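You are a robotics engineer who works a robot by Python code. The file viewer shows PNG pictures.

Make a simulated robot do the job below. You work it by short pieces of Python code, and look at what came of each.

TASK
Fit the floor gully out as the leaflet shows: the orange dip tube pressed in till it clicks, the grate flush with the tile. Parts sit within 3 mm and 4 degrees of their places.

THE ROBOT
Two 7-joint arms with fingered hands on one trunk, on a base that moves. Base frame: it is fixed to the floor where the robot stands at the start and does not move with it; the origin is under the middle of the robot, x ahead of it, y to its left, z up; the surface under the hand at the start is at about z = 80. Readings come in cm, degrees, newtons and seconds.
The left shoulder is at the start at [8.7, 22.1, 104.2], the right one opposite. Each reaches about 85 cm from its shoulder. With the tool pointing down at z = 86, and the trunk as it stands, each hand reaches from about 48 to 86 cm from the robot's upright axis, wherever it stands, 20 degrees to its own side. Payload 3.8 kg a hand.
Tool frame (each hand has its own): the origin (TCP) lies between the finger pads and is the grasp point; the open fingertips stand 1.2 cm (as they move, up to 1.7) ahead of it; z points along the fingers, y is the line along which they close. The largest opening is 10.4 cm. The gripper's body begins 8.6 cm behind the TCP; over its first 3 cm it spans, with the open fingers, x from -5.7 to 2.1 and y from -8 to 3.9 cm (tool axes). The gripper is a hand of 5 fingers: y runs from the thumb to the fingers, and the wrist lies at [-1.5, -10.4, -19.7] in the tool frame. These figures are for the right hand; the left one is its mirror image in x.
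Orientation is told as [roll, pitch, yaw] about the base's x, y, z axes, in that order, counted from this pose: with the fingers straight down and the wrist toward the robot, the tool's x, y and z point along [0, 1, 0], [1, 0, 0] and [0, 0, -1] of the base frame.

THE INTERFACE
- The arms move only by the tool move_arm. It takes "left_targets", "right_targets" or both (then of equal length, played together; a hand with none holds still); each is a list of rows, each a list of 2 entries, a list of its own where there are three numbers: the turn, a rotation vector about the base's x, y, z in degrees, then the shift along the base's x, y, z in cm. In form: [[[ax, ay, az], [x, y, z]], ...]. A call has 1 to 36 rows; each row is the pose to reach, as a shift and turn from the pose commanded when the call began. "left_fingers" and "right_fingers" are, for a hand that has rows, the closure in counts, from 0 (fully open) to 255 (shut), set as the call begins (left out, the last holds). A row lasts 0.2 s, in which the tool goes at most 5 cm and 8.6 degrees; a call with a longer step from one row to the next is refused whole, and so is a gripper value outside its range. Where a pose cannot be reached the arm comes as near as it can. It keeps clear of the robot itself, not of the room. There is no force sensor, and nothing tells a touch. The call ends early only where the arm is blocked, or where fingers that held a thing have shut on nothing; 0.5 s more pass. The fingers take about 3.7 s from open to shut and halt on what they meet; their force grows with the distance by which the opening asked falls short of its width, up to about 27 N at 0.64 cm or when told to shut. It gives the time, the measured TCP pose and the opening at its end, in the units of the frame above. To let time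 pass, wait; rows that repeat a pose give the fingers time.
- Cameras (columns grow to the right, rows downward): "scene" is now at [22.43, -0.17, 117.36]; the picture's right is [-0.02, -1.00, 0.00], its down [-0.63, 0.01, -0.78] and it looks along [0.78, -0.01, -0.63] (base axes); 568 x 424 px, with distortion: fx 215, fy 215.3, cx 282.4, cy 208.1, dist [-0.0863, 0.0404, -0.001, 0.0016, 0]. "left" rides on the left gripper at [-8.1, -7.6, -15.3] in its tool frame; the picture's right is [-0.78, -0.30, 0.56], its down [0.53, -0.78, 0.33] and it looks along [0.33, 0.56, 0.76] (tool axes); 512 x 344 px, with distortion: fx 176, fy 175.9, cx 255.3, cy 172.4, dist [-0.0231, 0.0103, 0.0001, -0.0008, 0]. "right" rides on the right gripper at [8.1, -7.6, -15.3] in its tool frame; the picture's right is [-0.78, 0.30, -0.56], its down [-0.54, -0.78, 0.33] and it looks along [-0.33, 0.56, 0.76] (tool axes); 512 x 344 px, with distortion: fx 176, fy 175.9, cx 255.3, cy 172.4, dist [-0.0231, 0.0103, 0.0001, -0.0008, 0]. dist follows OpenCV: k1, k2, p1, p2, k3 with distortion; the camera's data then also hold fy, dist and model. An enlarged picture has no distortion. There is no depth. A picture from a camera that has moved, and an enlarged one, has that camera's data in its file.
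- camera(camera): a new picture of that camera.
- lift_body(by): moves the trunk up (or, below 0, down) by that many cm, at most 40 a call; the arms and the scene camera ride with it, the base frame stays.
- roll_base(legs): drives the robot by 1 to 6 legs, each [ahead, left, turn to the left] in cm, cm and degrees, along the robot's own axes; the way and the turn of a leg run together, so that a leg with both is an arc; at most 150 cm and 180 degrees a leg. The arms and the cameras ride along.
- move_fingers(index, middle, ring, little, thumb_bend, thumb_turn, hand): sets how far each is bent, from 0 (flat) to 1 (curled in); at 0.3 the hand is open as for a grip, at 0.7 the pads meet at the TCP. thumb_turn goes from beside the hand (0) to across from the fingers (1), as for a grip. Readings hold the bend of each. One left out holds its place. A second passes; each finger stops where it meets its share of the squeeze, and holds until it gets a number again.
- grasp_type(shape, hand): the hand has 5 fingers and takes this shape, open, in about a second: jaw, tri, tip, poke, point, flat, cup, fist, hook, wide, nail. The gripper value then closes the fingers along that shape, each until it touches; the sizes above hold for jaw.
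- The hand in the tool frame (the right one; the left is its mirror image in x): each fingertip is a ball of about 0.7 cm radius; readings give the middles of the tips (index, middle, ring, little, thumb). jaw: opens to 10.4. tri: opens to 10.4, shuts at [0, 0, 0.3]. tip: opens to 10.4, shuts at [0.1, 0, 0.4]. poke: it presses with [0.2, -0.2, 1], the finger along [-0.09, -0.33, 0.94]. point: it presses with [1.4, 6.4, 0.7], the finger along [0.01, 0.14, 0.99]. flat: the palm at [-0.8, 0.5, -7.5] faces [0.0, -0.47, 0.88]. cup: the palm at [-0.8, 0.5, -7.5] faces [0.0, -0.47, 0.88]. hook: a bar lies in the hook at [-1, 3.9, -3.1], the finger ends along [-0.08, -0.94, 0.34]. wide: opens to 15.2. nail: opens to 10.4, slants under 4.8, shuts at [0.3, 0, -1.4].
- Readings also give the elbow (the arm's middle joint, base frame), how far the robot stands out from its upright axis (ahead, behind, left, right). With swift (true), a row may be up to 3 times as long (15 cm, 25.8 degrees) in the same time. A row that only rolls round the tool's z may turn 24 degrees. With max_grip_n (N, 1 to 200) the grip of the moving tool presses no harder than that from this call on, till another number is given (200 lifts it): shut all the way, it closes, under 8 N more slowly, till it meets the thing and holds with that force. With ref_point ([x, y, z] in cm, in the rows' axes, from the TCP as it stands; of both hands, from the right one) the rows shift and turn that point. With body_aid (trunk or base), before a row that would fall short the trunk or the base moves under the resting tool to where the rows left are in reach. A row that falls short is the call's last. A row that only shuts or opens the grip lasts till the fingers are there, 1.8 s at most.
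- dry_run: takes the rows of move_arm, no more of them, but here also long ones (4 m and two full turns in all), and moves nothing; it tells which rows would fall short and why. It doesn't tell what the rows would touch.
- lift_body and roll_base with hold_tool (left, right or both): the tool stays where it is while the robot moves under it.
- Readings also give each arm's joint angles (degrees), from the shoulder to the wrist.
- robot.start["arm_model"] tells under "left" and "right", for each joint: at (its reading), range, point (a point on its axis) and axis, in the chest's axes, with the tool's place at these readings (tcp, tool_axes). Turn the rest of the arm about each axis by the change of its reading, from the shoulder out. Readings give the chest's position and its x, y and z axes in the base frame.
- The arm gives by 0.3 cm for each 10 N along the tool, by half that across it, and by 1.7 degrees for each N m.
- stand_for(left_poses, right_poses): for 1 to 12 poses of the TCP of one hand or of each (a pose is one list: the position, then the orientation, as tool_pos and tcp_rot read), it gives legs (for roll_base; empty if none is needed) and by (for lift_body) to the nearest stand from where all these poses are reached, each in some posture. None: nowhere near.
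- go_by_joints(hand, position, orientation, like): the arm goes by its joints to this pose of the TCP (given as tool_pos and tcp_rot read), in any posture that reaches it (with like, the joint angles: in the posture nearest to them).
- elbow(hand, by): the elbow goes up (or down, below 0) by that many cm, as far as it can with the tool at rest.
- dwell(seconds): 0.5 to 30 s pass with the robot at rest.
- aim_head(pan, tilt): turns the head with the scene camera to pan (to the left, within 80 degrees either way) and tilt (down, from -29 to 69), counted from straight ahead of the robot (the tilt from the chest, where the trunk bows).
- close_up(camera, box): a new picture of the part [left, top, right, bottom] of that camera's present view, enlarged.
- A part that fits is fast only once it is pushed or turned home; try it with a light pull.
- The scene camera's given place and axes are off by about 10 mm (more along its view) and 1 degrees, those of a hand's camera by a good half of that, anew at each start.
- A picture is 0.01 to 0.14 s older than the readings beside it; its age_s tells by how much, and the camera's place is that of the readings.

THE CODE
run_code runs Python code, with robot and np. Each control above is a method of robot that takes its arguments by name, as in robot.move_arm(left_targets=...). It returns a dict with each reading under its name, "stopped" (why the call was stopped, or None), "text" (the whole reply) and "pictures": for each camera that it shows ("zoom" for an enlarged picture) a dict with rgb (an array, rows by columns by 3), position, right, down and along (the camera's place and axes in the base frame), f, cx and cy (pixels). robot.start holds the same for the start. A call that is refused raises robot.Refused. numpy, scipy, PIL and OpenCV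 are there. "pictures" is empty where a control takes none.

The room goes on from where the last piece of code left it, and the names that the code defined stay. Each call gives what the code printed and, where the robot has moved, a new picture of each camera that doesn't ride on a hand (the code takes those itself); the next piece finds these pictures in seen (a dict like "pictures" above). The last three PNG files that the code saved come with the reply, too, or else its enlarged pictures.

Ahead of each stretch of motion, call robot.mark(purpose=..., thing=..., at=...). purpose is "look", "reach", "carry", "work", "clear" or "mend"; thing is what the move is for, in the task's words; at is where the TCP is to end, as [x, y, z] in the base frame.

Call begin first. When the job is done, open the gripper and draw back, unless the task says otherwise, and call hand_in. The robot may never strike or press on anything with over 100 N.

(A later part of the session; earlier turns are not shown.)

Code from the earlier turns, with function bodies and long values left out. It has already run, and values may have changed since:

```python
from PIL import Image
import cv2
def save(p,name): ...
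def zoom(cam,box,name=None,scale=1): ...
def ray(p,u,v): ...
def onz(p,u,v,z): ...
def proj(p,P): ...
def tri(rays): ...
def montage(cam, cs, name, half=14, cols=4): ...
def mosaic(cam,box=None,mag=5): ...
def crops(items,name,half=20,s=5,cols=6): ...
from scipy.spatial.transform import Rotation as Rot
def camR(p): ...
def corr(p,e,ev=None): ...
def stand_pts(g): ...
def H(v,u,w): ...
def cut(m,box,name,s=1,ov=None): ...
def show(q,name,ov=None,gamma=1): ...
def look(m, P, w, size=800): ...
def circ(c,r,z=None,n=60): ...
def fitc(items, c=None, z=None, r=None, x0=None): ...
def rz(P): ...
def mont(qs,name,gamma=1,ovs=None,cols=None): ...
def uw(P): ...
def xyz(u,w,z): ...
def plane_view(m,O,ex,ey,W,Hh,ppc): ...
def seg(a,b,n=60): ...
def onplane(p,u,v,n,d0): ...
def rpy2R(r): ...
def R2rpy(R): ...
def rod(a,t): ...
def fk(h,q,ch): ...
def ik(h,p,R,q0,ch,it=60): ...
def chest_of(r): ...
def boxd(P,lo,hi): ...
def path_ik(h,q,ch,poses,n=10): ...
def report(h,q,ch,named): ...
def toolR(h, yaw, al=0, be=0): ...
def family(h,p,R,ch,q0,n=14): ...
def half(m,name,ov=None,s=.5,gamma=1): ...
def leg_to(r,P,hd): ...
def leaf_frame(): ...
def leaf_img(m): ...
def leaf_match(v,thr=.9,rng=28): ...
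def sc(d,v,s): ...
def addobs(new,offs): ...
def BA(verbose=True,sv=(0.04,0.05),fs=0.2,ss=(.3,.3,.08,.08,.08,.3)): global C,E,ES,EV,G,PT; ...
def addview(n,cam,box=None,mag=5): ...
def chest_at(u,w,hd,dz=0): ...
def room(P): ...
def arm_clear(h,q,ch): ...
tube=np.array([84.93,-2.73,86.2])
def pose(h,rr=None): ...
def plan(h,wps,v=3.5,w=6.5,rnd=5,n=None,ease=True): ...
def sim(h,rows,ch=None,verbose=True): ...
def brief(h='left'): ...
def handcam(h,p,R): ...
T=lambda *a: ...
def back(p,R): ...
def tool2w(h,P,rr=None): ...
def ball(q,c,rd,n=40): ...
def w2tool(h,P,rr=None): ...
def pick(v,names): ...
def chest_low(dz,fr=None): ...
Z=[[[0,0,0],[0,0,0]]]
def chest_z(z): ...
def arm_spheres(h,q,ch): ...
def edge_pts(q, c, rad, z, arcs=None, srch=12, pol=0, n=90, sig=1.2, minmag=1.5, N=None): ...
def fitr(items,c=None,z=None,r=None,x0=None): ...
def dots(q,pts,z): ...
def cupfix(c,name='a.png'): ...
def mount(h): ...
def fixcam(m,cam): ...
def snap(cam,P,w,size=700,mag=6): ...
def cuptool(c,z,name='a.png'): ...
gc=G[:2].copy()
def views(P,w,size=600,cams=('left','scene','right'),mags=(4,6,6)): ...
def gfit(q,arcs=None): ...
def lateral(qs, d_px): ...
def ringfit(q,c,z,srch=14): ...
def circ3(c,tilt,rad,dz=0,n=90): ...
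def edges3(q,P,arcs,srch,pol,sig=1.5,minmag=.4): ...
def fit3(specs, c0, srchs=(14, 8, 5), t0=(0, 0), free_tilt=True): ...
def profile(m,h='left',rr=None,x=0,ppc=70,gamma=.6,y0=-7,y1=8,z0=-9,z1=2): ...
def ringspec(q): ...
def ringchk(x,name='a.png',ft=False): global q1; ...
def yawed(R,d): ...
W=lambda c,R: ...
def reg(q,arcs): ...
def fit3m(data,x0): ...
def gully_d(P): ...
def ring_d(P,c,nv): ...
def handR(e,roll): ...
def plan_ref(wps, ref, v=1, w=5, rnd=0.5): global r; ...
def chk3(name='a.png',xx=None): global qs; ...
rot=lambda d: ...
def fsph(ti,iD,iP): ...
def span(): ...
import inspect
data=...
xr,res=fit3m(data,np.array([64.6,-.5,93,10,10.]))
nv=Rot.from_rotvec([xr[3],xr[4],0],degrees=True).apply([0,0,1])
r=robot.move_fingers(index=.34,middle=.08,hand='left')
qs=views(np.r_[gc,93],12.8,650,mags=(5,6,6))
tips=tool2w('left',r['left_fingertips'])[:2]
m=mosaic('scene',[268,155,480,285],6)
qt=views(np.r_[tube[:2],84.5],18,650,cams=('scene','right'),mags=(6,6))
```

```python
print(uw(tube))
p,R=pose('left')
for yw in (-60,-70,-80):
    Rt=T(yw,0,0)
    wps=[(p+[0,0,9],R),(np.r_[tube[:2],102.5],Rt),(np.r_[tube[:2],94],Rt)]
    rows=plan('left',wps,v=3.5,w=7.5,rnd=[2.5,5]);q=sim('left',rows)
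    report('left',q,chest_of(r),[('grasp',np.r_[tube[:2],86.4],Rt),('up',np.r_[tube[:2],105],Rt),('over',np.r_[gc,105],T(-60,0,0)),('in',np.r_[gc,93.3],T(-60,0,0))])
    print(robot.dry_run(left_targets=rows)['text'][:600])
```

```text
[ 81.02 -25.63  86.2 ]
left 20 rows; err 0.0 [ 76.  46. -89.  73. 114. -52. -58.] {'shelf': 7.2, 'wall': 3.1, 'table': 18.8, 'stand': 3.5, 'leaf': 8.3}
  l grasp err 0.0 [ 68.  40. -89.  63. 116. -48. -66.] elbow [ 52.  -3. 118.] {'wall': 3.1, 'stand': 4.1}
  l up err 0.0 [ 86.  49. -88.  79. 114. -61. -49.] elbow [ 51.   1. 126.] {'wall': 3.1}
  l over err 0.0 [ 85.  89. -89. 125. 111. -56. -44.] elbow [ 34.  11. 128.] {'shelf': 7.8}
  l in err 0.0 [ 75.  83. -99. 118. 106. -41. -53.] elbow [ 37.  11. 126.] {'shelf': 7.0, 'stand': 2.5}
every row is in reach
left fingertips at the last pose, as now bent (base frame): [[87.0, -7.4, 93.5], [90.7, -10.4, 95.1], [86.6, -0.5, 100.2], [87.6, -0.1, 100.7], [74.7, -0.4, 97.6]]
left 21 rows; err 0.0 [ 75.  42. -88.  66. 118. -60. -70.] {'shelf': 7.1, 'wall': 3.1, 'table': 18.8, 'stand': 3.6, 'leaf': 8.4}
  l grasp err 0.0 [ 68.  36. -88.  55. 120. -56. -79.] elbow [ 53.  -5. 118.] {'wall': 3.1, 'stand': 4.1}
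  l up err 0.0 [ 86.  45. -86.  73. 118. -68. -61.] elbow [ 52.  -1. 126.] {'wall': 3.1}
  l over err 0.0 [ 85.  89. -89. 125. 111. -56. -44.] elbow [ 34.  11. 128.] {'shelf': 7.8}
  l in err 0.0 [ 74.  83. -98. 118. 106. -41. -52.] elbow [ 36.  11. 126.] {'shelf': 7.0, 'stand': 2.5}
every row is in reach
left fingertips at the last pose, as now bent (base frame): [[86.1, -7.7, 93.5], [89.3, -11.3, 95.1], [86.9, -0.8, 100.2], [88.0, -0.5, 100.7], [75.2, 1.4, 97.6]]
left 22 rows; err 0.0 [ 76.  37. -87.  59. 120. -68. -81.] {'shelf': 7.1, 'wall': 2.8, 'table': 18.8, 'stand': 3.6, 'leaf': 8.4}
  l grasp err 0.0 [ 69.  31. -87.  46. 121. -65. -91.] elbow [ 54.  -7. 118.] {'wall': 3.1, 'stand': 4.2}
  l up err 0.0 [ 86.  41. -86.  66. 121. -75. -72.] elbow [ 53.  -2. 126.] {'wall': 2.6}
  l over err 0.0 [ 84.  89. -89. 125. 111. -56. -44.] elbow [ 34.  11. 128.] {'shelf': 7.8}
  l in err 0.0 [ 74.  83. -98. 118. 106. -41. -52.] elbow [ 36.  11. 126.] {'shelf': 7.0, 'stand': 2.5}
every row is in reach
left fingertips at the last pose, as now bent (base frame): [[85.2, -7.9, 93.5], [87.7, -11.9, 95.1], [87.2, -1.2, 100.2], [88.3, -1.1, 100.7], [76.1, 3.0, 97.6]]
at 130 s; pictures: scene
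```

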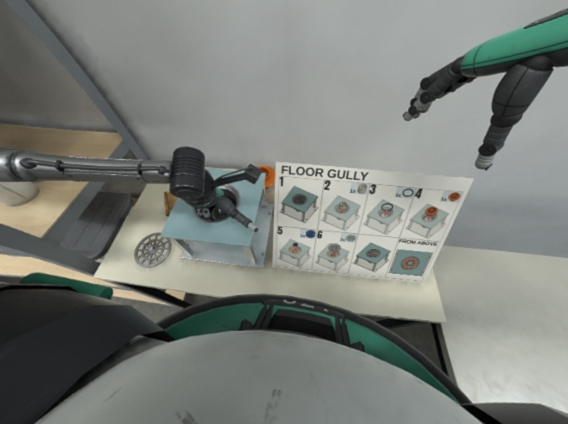

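```python
p,R=pose('left');Rt=T(-68,0,0)
rows=plan('left',[(p+[0,0,9.5],R),(np.r_[tube[0]-5,tube[1],103],T(-50,3,0)),(np.r_[tube[:2],98],Rt)],v=3.5,w=7.5,rnd=[3,4]);sim('left',rows)
robot.mark(purpose='reach',thing='orange dip tube',at=[tube[0],tube[1],86.4])
r=robot.move_arm(left_targets=rows);brief('left')
r=robot.grasp_type(shape='tri',hand='left');brief('left')
qg=views(np.r_[gc,93],12.8,900,cams=('scene','right'),mags=(6,6))
mont(qg,'a.png',.45,[circ(gc,3.9,91.78,40),circ(gc,4.87,91.78,40)])
qt=views(np.r_[tube[:2],85],15,650,mags=(5,6,6))
mont(qt,'b.png',.8,[circ(tube,4.9,85.05,40),circ(tube,2.85,86.6,40)])
```

```text
left 19 rows; err 0.0 [ 80.  45. -89.  71. 118. -61. -64.] {'shelf': 7.1, 'wall': 3.1, 'table': 19.1, 'stand': 3.6, 'leaf': 8.4}
t 134.0 stopped None pos [84.94, -2.52, 98.08] rot [0.2, -0.3, -67.6] open 13.78 
 q [80.0, 44.8, -88.8, 71.1, 117.9, -60.3, -64.2] elbow [ 52.12  -0.82 123.19] {'shelf': 16.6, 'wall': 3.0, 'table': 22.9, 'stand': 10.9, 'leaf': 13.6} 
 bend [0.3, 0.07, 1.0, 1.0, 0.02, 0.44] tips [[-0.57, 5.78, 0.27], [1.09, 9.68, -0.99], [2.49, -1.0, -6.16], [3.65, -0.96, -6.63], [-7.67, -7.06, -3.54]] chest [32.69, -31.71, 128.08]
t 134.9 stopped None pos [84.89, -2.55, 98.03] rot [0.2, -0.2, -67.6] open 10.29 
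 q [80.0, 45.0, -88.9, 71.3, 117.7, -60.1, -64.1] elbow [ 51.84  -0.68 123.21] {'shelf': 16.6, 'wall': 3.0, 'table': 22.8, 'stand': 10.8, 'leaf': 13.6} 
 bend [0.31, 0.29, 0.96, 0.97, 0.33, 0.94] tips [[-0.87, 5.68, 0.25], [0.83, 6.07, 0.32], [2.45, -0.82, -5.61], [3.73, -0.76, -6.35], [-0.32, -6.05, 0.13]] chest [32.7, -31.72, 128.07]
at 135 s; pictures: scene, a.png, b.png
```

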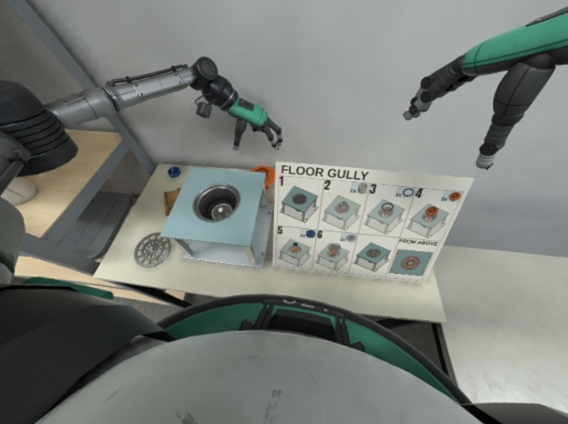

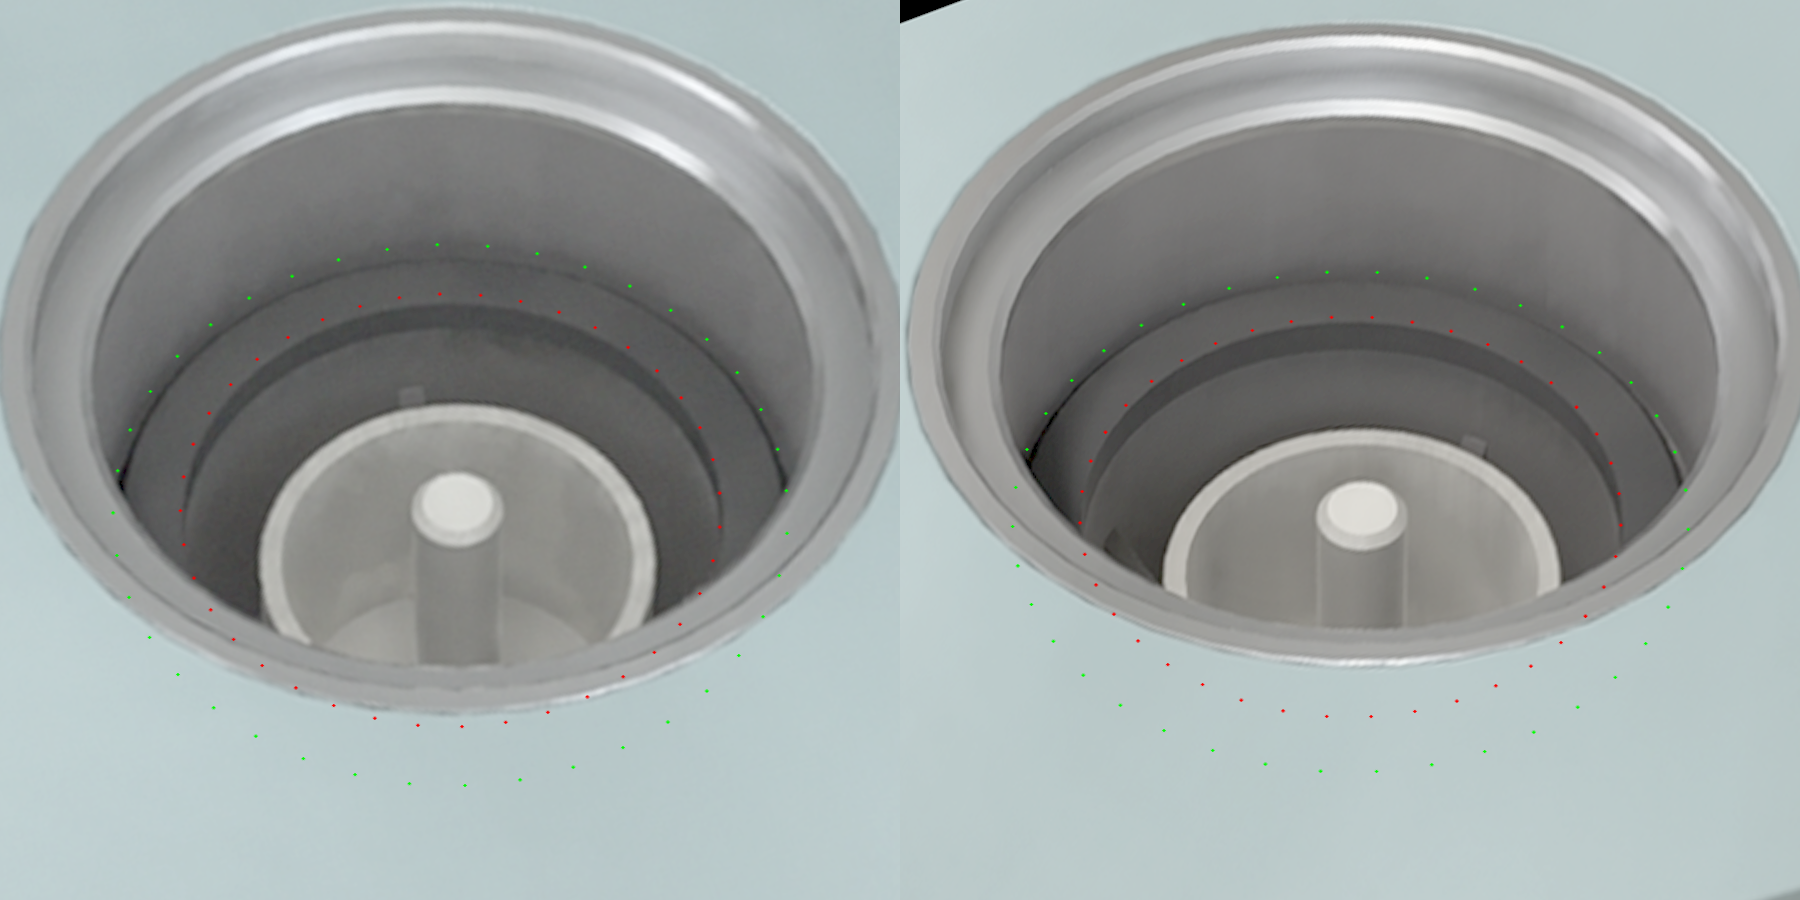

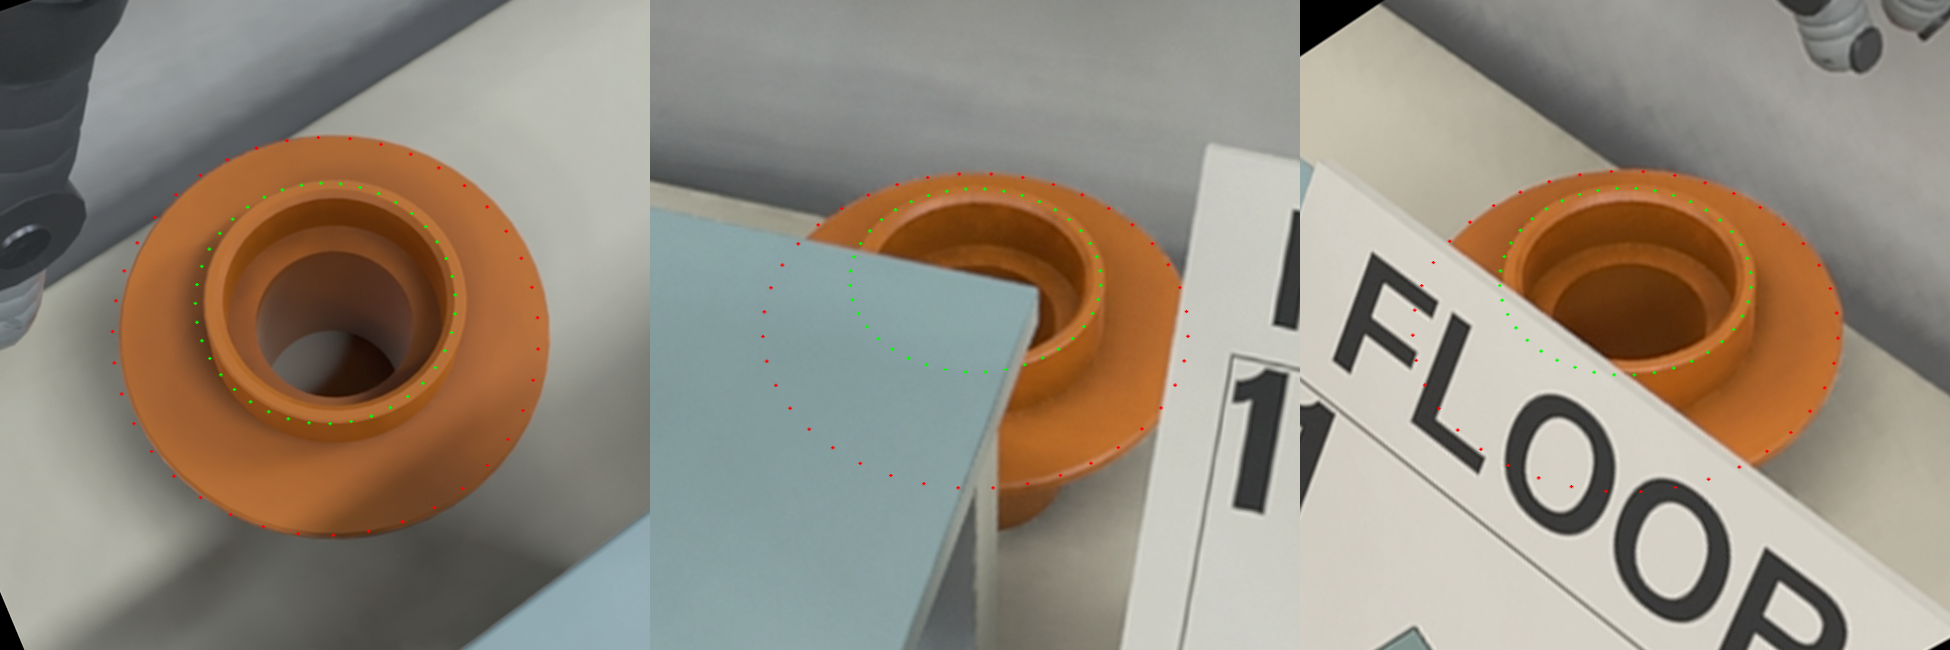

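```python
print(reg(qg[0],[(200,340),(20,160)]),reg(qg[1],[(200,340),(20,160)]))
print('ring',fit3([(q,3.9,0,[(0,180)],1) for q in qg],np.r_[gc,91.7],srchs=(10,6,4)))
print('cup',fit3([(q,2.9,0,[(0,180)],-1) for q in qg],np.r_[gc,90.33],srchs=(10,6,4)))
ql=snap('left',np.r_[tube[:2],85],13,1000,6)
t=dict(ql);c=ql['rgb'].astype(float);t['rgb']=np.repeat(((c[...,0]-c[...,2])/(c.sum(2)+1)*400)[...,None],3,2)
f=fitr([(t,edge_pts(t,tube,4.9,85.05,None,22,-1))],z=85.0);print('flange',f)
f2=fitr([(ql,edge_pts(ql,f,2.43,86.5,[(0,180)],10,1))],z=86.5);print('collar in',f2)
f3=fitr([(ql,edge_pts(ql,f,2.85,86.5,[(180,360)],10,-1))],z=86.5);print('collar out',f3)
show(ql,'a.png',[circ(f,f[3],85.0,60),circ(f,2.85,86.5,60),circ(f,2.43,86.5,60),circ(f,1.78,85.05,40),circ(f,1.78,80.08,40),circ(f,2.85,85.05,40)],.8)
print(w2tool('left',[np.r_[f[:2],85.0]]))
```

```text
[ 0.02 -0.04  0.02 61.  ] [ 0.14  0.01  0.02 64.  ]
ring (array([64.48, -0.71, 91.8 , -0.01, -0.14]), 0.004, 91)
cup (array([64.63, -0.63, 90.4 ,  0.11, -0.37]), 0.004, 92)
flange [84.87 -2.92 85.    4.96  0.01 90.  ]
collar in [84.9  -2.94 86.5   2.47  0.   45.  ]
collar out [84.94 -2.95 86.5   2.89  0.   44.  ]
[[-0.2   0.29 13.03]]
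at 135 s; pictures: a.png
```

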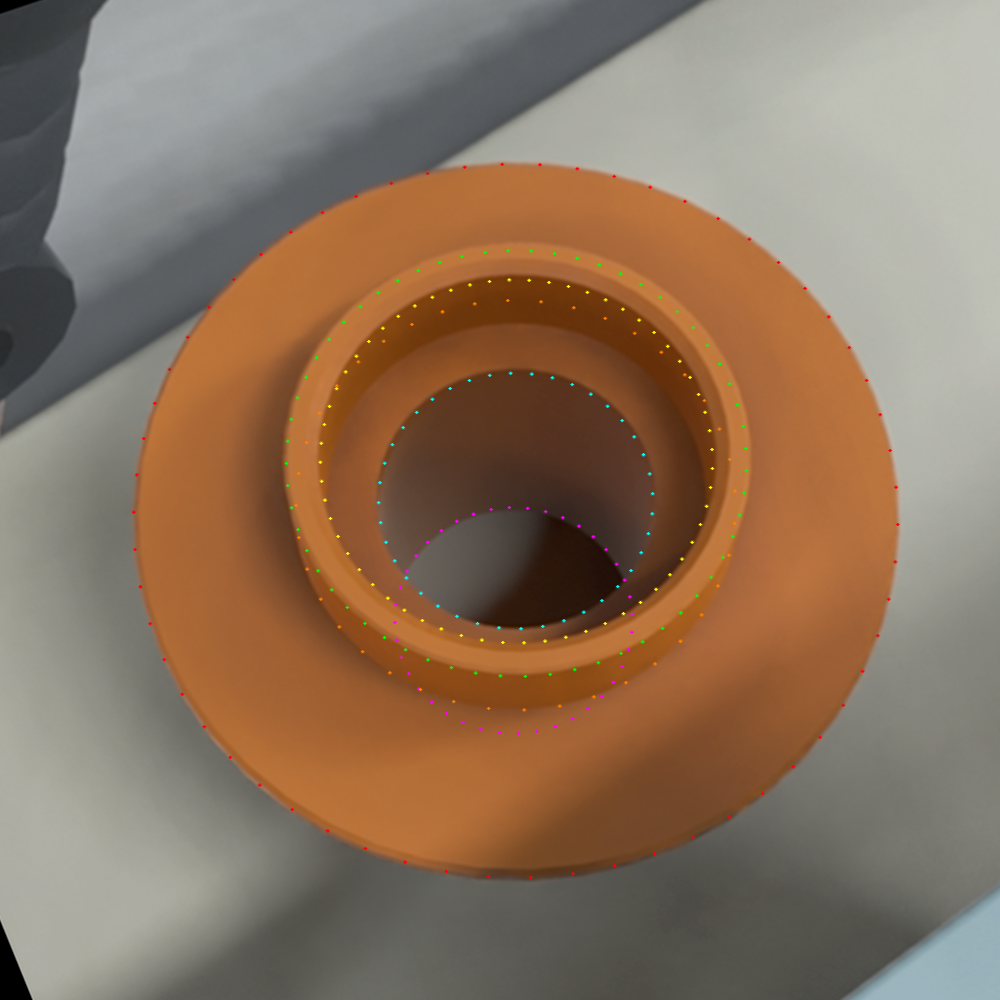

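```python
tube=np.array([84.89,-2.93,86.4])
rows=plan('left',[(np.r_[tube[:2],88.0],Rt)],v=2,w=5);sim('left',rows)
r=robot.move_arm(left_targets=rows,left_fingers=88,max_grip_n=10);brief('left')
tips=tool2w('left',r['left_fingertips']);print(tips)
qt=views(np.r_[tube[:2],86],15,650,mags=(5,6,6))
mont(qt,'b.png',.8,[circ(tube,4.93,85.05,40),circ(tube,2.87,86.58,40),tips])
```

```text
left 8 rows; err 0.0 [ 70.  38. -89.  60. 119. -54. -74.] {'shelf': 16.7, 'wall': 3.0, 'table': 12.8, 'stand': 5.6, 'leaf': 13.1}
t 137.0 stopped None pos [84.92, -2.91, 87.86] rot [-0.1, 0.2, -68.1] open 7.0 
 q [70.1, 38.0, -89.1, 60.0, 118.7, -54.7, -74.0] elbow [ 52.61  -3.38 119.08] {'shelf': 19.5, 'wall': 3.2, 'table': 12.8, 'stand': 5.5, 'leaf': 13.1} 
 bend [0.43, 0.43, 0.95, 0.96, 0.43, 0.99] tips [[-0.92, 4.16, 0.43], [0.94, 4.25, 0.41], [2.57, -0.7, -5.49], [3.53, -0.86, -6.17], [-0.02, -4.15, 0.29]] chest [32.6, -31.66, 128.2]
[[85.62 -7.11 87.42]
 [87.38 -6.5  87.43]
 [87.06 -1.32 93.35]
 [87.89 -0.81 94.03]
 [83.35  0.93 87.58]]
at 137 s; pictures: scene, b.png
```

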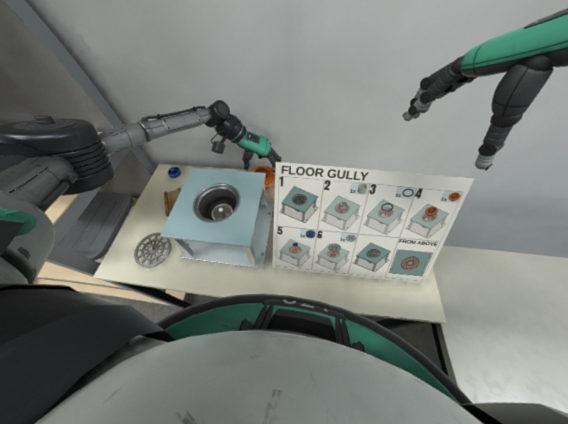

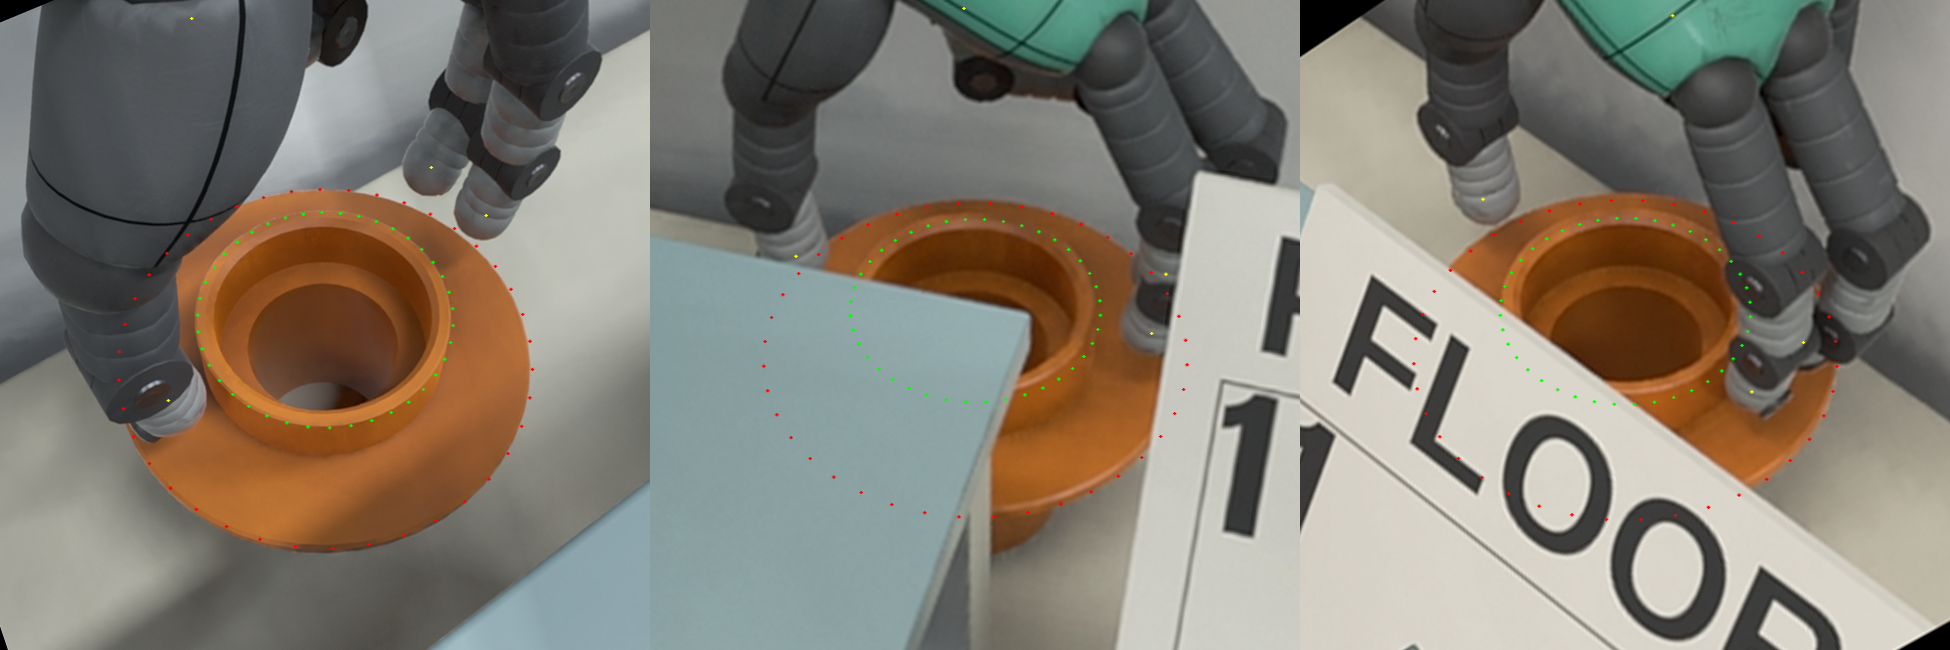

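```python
p,R=pose('left')
d=np.r_[tube[:2],86.45]-R[:,1]*.06-p
r=robot.move_arm(left_targets=[[[0,0,0],(d*k).round(3).tolist()] for k in(.4,.8,1)])
r=robot.move_arm(left_targets=Z,left_fingers=255,max_grip_n=10);brief('left')
tips=tool2w('left',r['left_fingertips']);print(tips)
qt=views(np.r_[tube[:2],86],15,650,mags=(5,6,6))
mont(qt,'b.png',.8,[circ(tube,4.93,85.05,40),circ(tube,2.87,86.58,40),tips])
```

```text
t 139.6 stopped None pos [84.93, -2.96, 86.61] rot [0.0, 0.2, -68.1] open 4.94 
 q [68.5, 36.8, -88.5, 57.8, 118.8, -54.3, -75.8] elbow [ 52.68  -4.37 118.15] {'shelf': 20.0, 'wall': 3.2, 'table': 11.4, 'stand': 4.4, 'leaf': 13.4} 
 bend [0.52, 0.52, 0.98, 0.99, 0.51, 1.0] tips [[-0.87, 3.02, 0.41], [0.8, 3.12, 0.38], [2.49, -0.73, -6.03], [3.6, -0.78, -6.63], [-0.04, -3.52, 0.24]] chest [32.6, -31.66, 128.2]
[[85.25 -6.09 86.19]
 [86.84 -5.56 86.22]
 [86.98 -1.37 92.64]
 [87.99 -0.92 93.24]
 [83.58  0.29 86.38]]
at 140 s; pictures: scene, b.png
```

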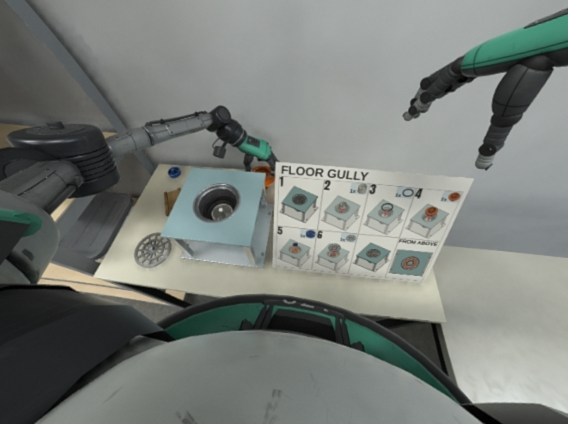

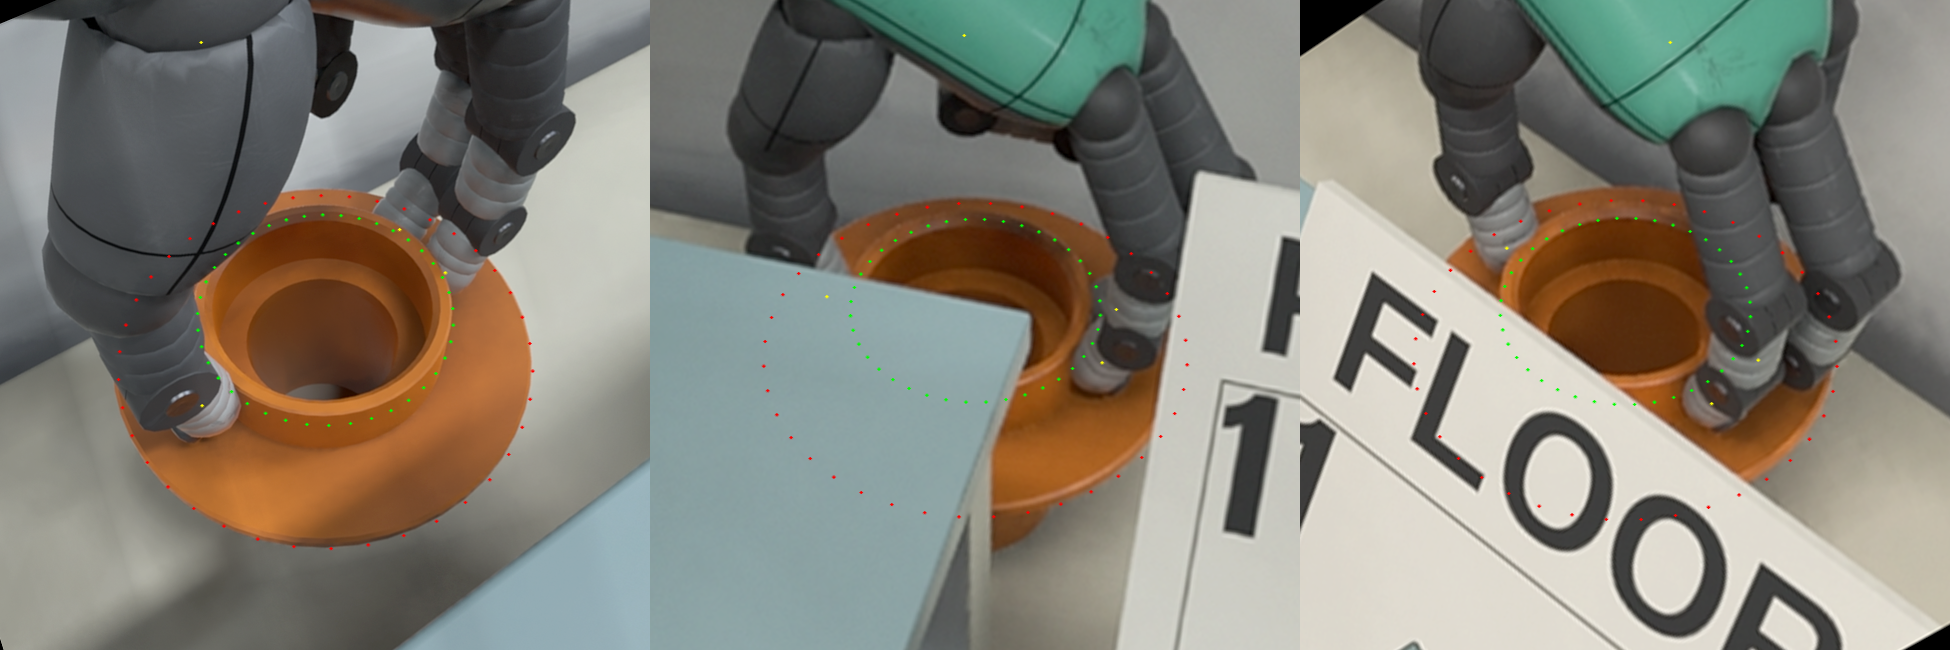

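```python
def orange(q):
    t=dict(q);c=q['rgb'].astype(float);t['rgb']=np.repeat(((c[...,0]-c[...,2])/(c.sum(2)+1)*400)[...,None],3,2);return t
def tube_ov(x): return [circ3(x,x[3:],4.93,0,50),circ3(x,x[3:],2.47,1.5,40),circ3(x,x[3:],1.8,0,30),circ3(x,x[3:],1.8,-5,30),circ3(x,x[3:],2.9,1.4,40)]
ql2=snap('left',np.r_[tube[:2],85],13,1000,6)
for q,c0 in((ql,np.r_[tube[:2],85.05]),(ql2,np.r_[tube[:2]+[0,.15],85.2])):
    x=fit3([(orange(q),4.95,-.05,[(-60,30),(80,110),(200,300)],-1),(q,2.47,1.5,[(0,130)],1),(q,1.8,0,[(0,180)],1),(q,2.47,1.5,[(230,330)],1),(q,1.8,-5,[(85,110)],-1)],c0,srchs=(14,8,5));print(x)
show(ql2,'a.png',tube_ov(x[0]),.8);print(w2tool('left',[x[0][:3]]))
```

```text
(array([84.85, -2.91, 85.15,  0.14,  0.39]), 0.012, 164)
(array([84.96, -2.87, 85.31,  0.5 ,  0.17]), 0.014, 147)
[[ 0.06 -0.07  1.3 ]]
at 140 s; pictures: a.png
```

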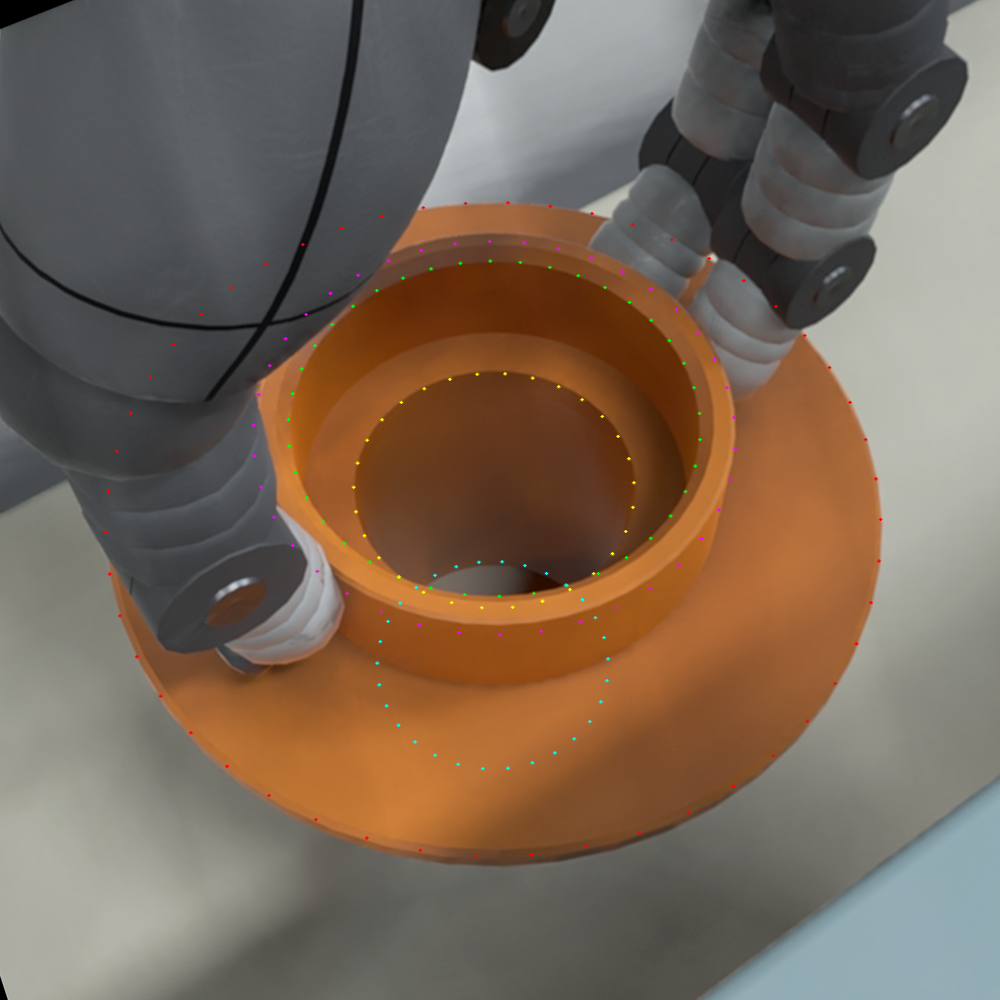

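```python
tt=w2tool('left',[x[0][:3]])[0]
Rg=T(-62,0,0);pg=np.r_[gc,96.6]-Rg@tt;print(pg)
p,R=pose('left')
rows=plan('left',[(np.r_[p[:2],106],R),(np.r_[pg[:2],106],Rg),(pg,Rg)],v=2.6,w=5,rnd=[5,4.5]);sim('left',rows)
robot.mark(purpose='carry',thing='orange dip tube',at=[gc[0],gc[1],93.6])
r=robot.move_arm(left_targets=rows);brief('left')
qs=views(np.r_[gc,96],14,1000,mags=(6,6,6))
c0=tool2w('left',[tt])[0];print(c0)
for q,n in zip(qs,'def'): show(q,n+'.png',tube_ov(np.r_[c0,0,0])[:3]+[circ(gc,6.23,G[2],60)],.8)
```

```text
[64.59 -0.65 97.9 ]
left 20 rows; err 0.0 [ 79.  86. -95. 121. 109. -48. -51.] {'shelf': 6.7, 'wall': 3.2, 'table': 12.3, 'stand': 5.2, 'leaf': 11.5}
t 144.0 stopped None pos [64.59, -0.59, 97.79] rot [-0.1, 0.0, -62.0] open 4.93 
 q [74.3, 85.8, -90.8, 120.9, 108.7, -48.1, -51.5] elbow [ 35.8   10.72 126.34] {'shelf': 7.2, 'wall': 22.2, 'table': 22.4, 'stand': 6.9, 'leaf': 11.6} 
 bend [0.52, 0.52, 1.0, 1.0, 0.51, 1.0] tips [[-0.87, 3.02, 0.41], [0.8, 3.12, 0.38], [2.44, -0.39, -6.7], [3.71, -0.64, -7.09], [-0.04, -3.52, 0.24]] chest [32.66, -31.6, 127.97]
[64.61 -0.5  96.49]
at 144 s; pictures: scene, d.png, e.png, f.png
```

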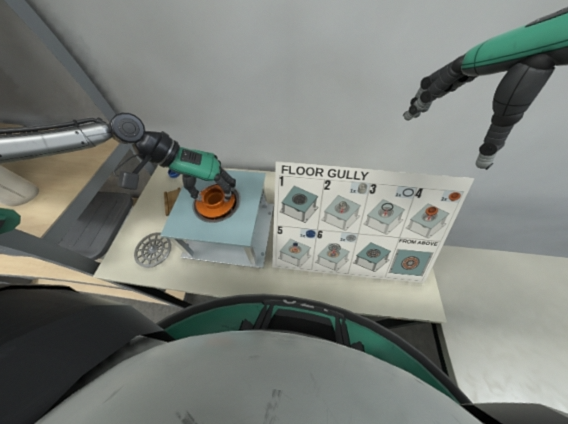

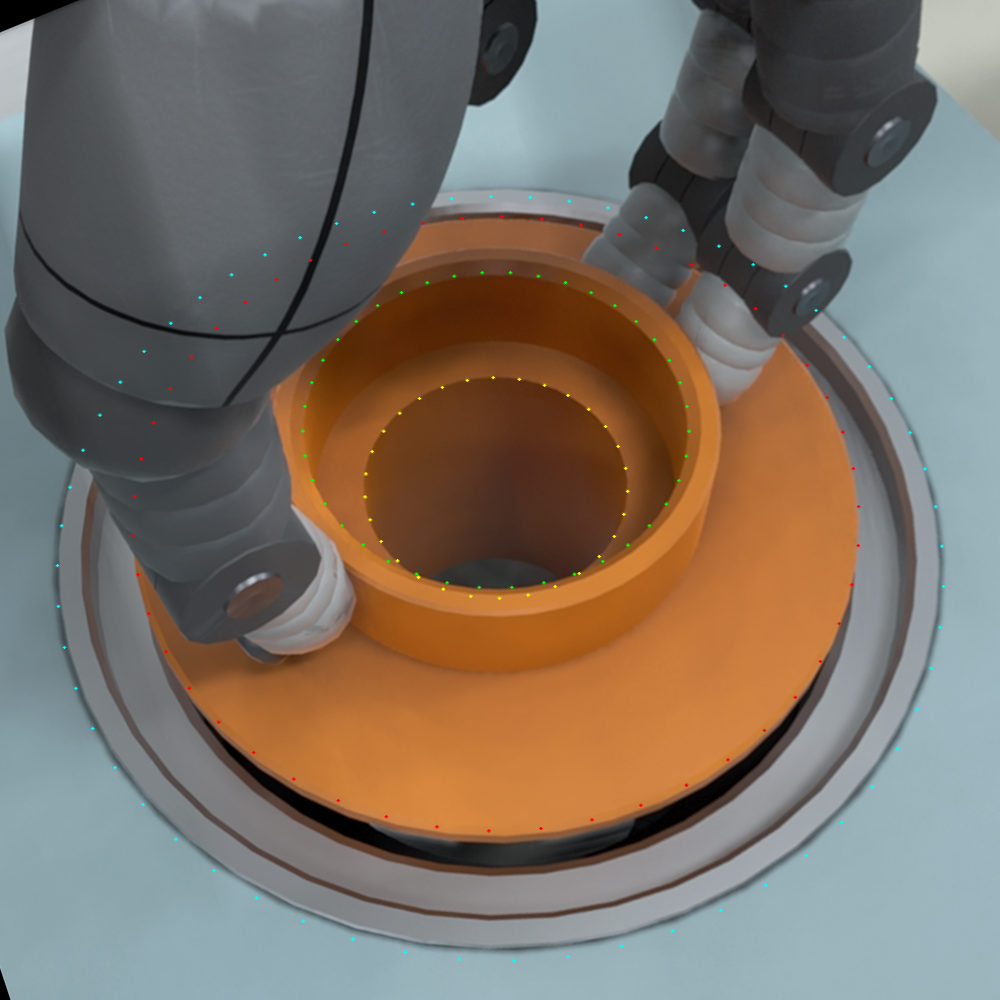

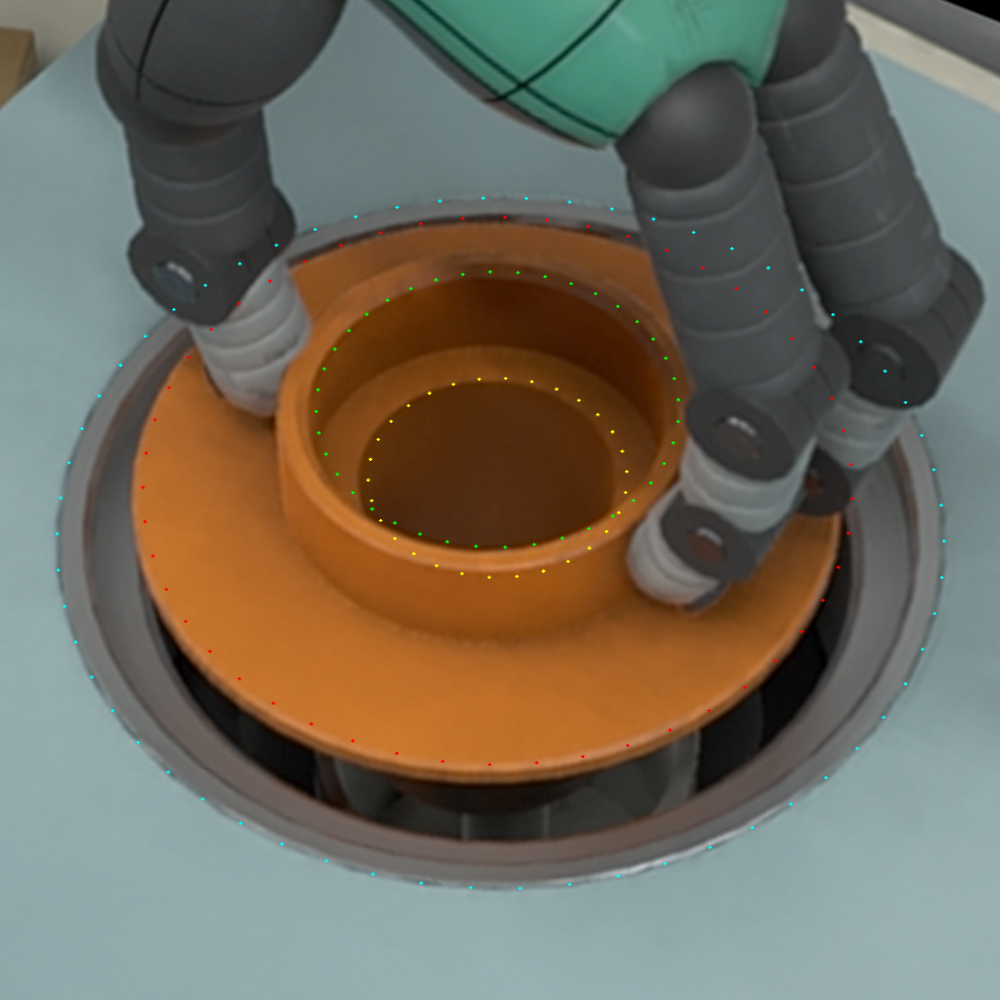

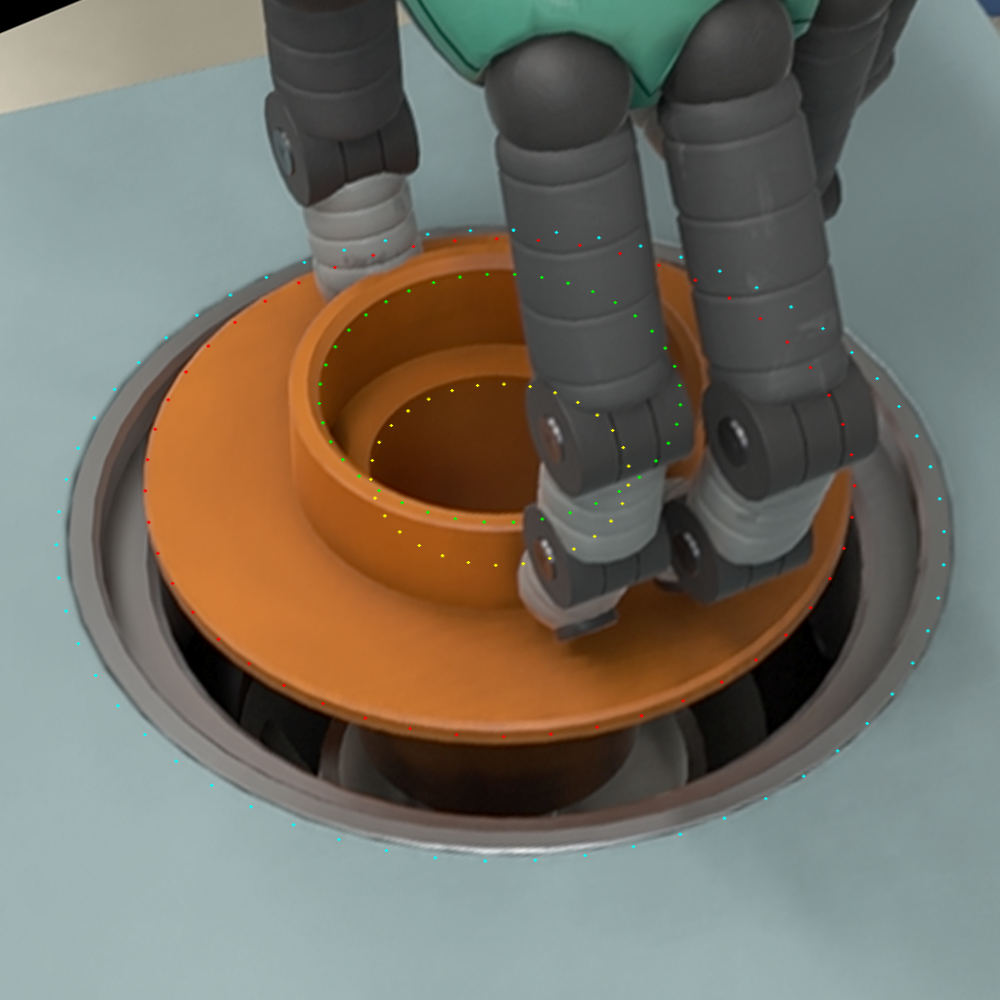

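```python
print(reg(qs[0],[(180,360),(0,35),(80,95)]),reg(qs[1],[(150,360),(0,15),(80,115)]),reg(qs[2],[(130,360),(0,25)]))
def fit_tube(qs,c0,t0=(0,0)):
    sp=[(qs[0],2.47,1.5,[(0,130),(230,330)],1),(qs[0],1.8,0,[(0,180)],1),(orange(qs[0]),4.95,-.05,[(-20,25)],-1),
    (qs[1],2.47,1.5,[(30,180),(200,320)],1),(qs[1],1.8,0,[(0,180)],1),(orange(qs[1]),4.95,-.05,[(160,190)],-1),
    (qs[2],2.47,1.5,[(95,260)],1),(qs[2],1.8,0,[(90,180)],1),(orange(qs[2]),4.95,-.05,[(135,185)],-1)]
    return fit3(sp,c0,srchs=(16,8,5),t0=t0)
xt=fit_tube(qs,c0);print(xt,xt[0][:2]-gc)
for q,sp in zip(qs,([(0,180)],[(0,180)],[(90,180)])):
    f=fitr([(q,edge_pts(q,xt[0],1.8,xt[0][2],sp,10,1,minmag=.3))],z=xt[0][2],r=1.8);print(f,'lat',(f[:2]-gc)@q['right'][:2],q['right'])
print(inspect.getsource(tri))
for nm,o in(('mid DIP pin',[(qs[1],812,486),(qs[2],689,548)]),('idx DIP pin',[(qs[1],706,543),(qs[2],545,551),(qs[0],812,299)]),('mid PIP pin',[(qs[1],880,360),(qs[2],733,437)]),('idx PIP pin',[(qs[1],738,437),(qs[2],552,438),(qs[0],886,143)]),('thumb IP',[(qs[1],172,281),(qs[2],283,150),(qs[0],254,594)])):
    P=tri(o) if True else None
    P=P[0] if isinstance(P,tuple) else P
    print(nm,P,w2tool('left',[P]))
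```

```text
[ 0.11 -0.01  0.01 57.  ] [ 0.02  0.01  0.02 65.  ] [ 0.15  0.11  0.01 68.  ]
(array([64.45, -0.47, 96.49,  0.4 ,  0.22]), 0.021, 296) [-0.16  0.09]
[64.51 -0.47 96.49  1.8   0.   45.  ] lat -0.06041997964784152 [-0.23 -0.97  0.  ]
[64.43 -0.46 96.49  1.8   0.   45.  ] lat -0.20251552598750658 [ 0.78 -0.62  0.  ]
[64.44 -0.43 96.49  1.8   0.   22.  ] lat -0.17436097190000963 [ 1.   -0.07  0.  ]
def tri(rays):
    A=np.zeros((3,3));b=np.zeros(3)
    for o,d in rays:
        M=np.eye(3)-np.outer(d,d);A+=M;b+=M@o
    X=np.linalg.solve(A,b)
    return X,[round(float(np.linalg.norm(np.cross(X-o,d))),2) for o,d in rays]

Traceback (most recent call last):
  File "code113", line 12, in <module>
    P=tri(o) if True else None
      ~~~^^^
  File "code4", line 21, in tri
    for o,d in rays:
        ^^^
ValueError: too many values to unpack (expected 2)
at 144 s; pictures: none, as the robot has not moved
```

```python
for nm,o in(('mid DIP pin',[(qs[1],812,486),(qs[2],689,548)]),('idx DIP pin',[(qs[1],706,543),(qs[2],545,551),(qs[0],812,299)]),('mid PIP pin',[(qs[1],880,360),(qs[2],733,437)]),('idx PIP pin',[(qs[1],738,437),(qs[2],552,438),(qs[0],886,143)]),('thumb IP',[(qs[1],172,281),(qs[2],283,150),(qs[0],254,594)])):
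    P,e=tri([ray(*a) for a in o]);print(nm,e,(P-xt[0][:3])@pose('left')[1])
```

```text
mid DIP pin [0.08, 0.08] [-0.11  4.71 -2.36]
idx DIP pin [0.02, 0.04, 0.03] [-1.72  3.83 -2.47]
mid PIP pin [0.0, 0.0] [ 0.01  5.41 -4.96]
idx PIP pin [0.01, 0.0, 0.0] [-1.88  4.23 -4.94]
thumb IP [0.04, 0.01, 0.03] [-0.92 -4.18 -3.17]
at 144 s; pictures: none, as the robot has not moved
```

```python
p,R=pose('left');d=np.array([.18,-.10,0])
rows=[[[0,0,0],(d*k+[0,0,-z]).round(3).tolist()] for k,z in((.6,.3),(1,.7),(1,1.1),(1,1.5),(1,1.9),(1,2.3),(1,2.7),(1,2.95))]
r=robot.move_arm(left_targets=rows);brief('left')
qs=views(np.r_[gc,95.3],14,1000,mags=(6,6,6))
print(reg(qs[0],[(200,360),(0,25)]),reg(qs[1],[(150,350),(80,115)]),reg(qs[2],[(130,360),(0,15)]))
c0=tool2w('left',[tt])[0];xt=fit_tube(qs,np.r_[gc,c0[2]]);print(c0,xt,xt[0][:2]-gc)
for q,n in zip(qs,'def'): show(q,n+'.png',tube_ov(xt[0])[:3]+[circ(gc,6.23,G[2],60)],.7)
```

```text
t 145.9 stopped None pos [64.66, -0.91, 94.87] rot [-0.2, 0.0, -62.0] open 4.91 
 q [71.3, 83.6, -92.3, 118.6, 107.5, -44.4, -53.3] elbow [ 36.29  10.67 125.52] {'shelf': 6.9, 'wall': 22.0, 'table': 19.6, 'stand': 4.0, 'leaf': 11.2} 
 bend [0.52, 0.52, 1.0, 1.0, 0.51, 1.0] tips [[-0.87, 3.02, 0.41], [0.8, 3.12, 0.38], [2.44, -0.39, -6.7], [3.71, -0.64, -7.09], [-0.04, -3.52, 0.24]] chest [32.68, -31.6, 127.97]
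[ 0.02 -0.18  0.01 47.  ] [ 0.01 -0.02  0.01 55.  ] [ 0.12  0.04  0.01 65.  ]
[64.67 -0.82 93.57] (array([64.61, -0.62, 93.57,  0.49, -0.23]), 0.021, 302) [ 0.   -0.06]
at 146 s; pictures: scene, d.png, e.png, f.png
```

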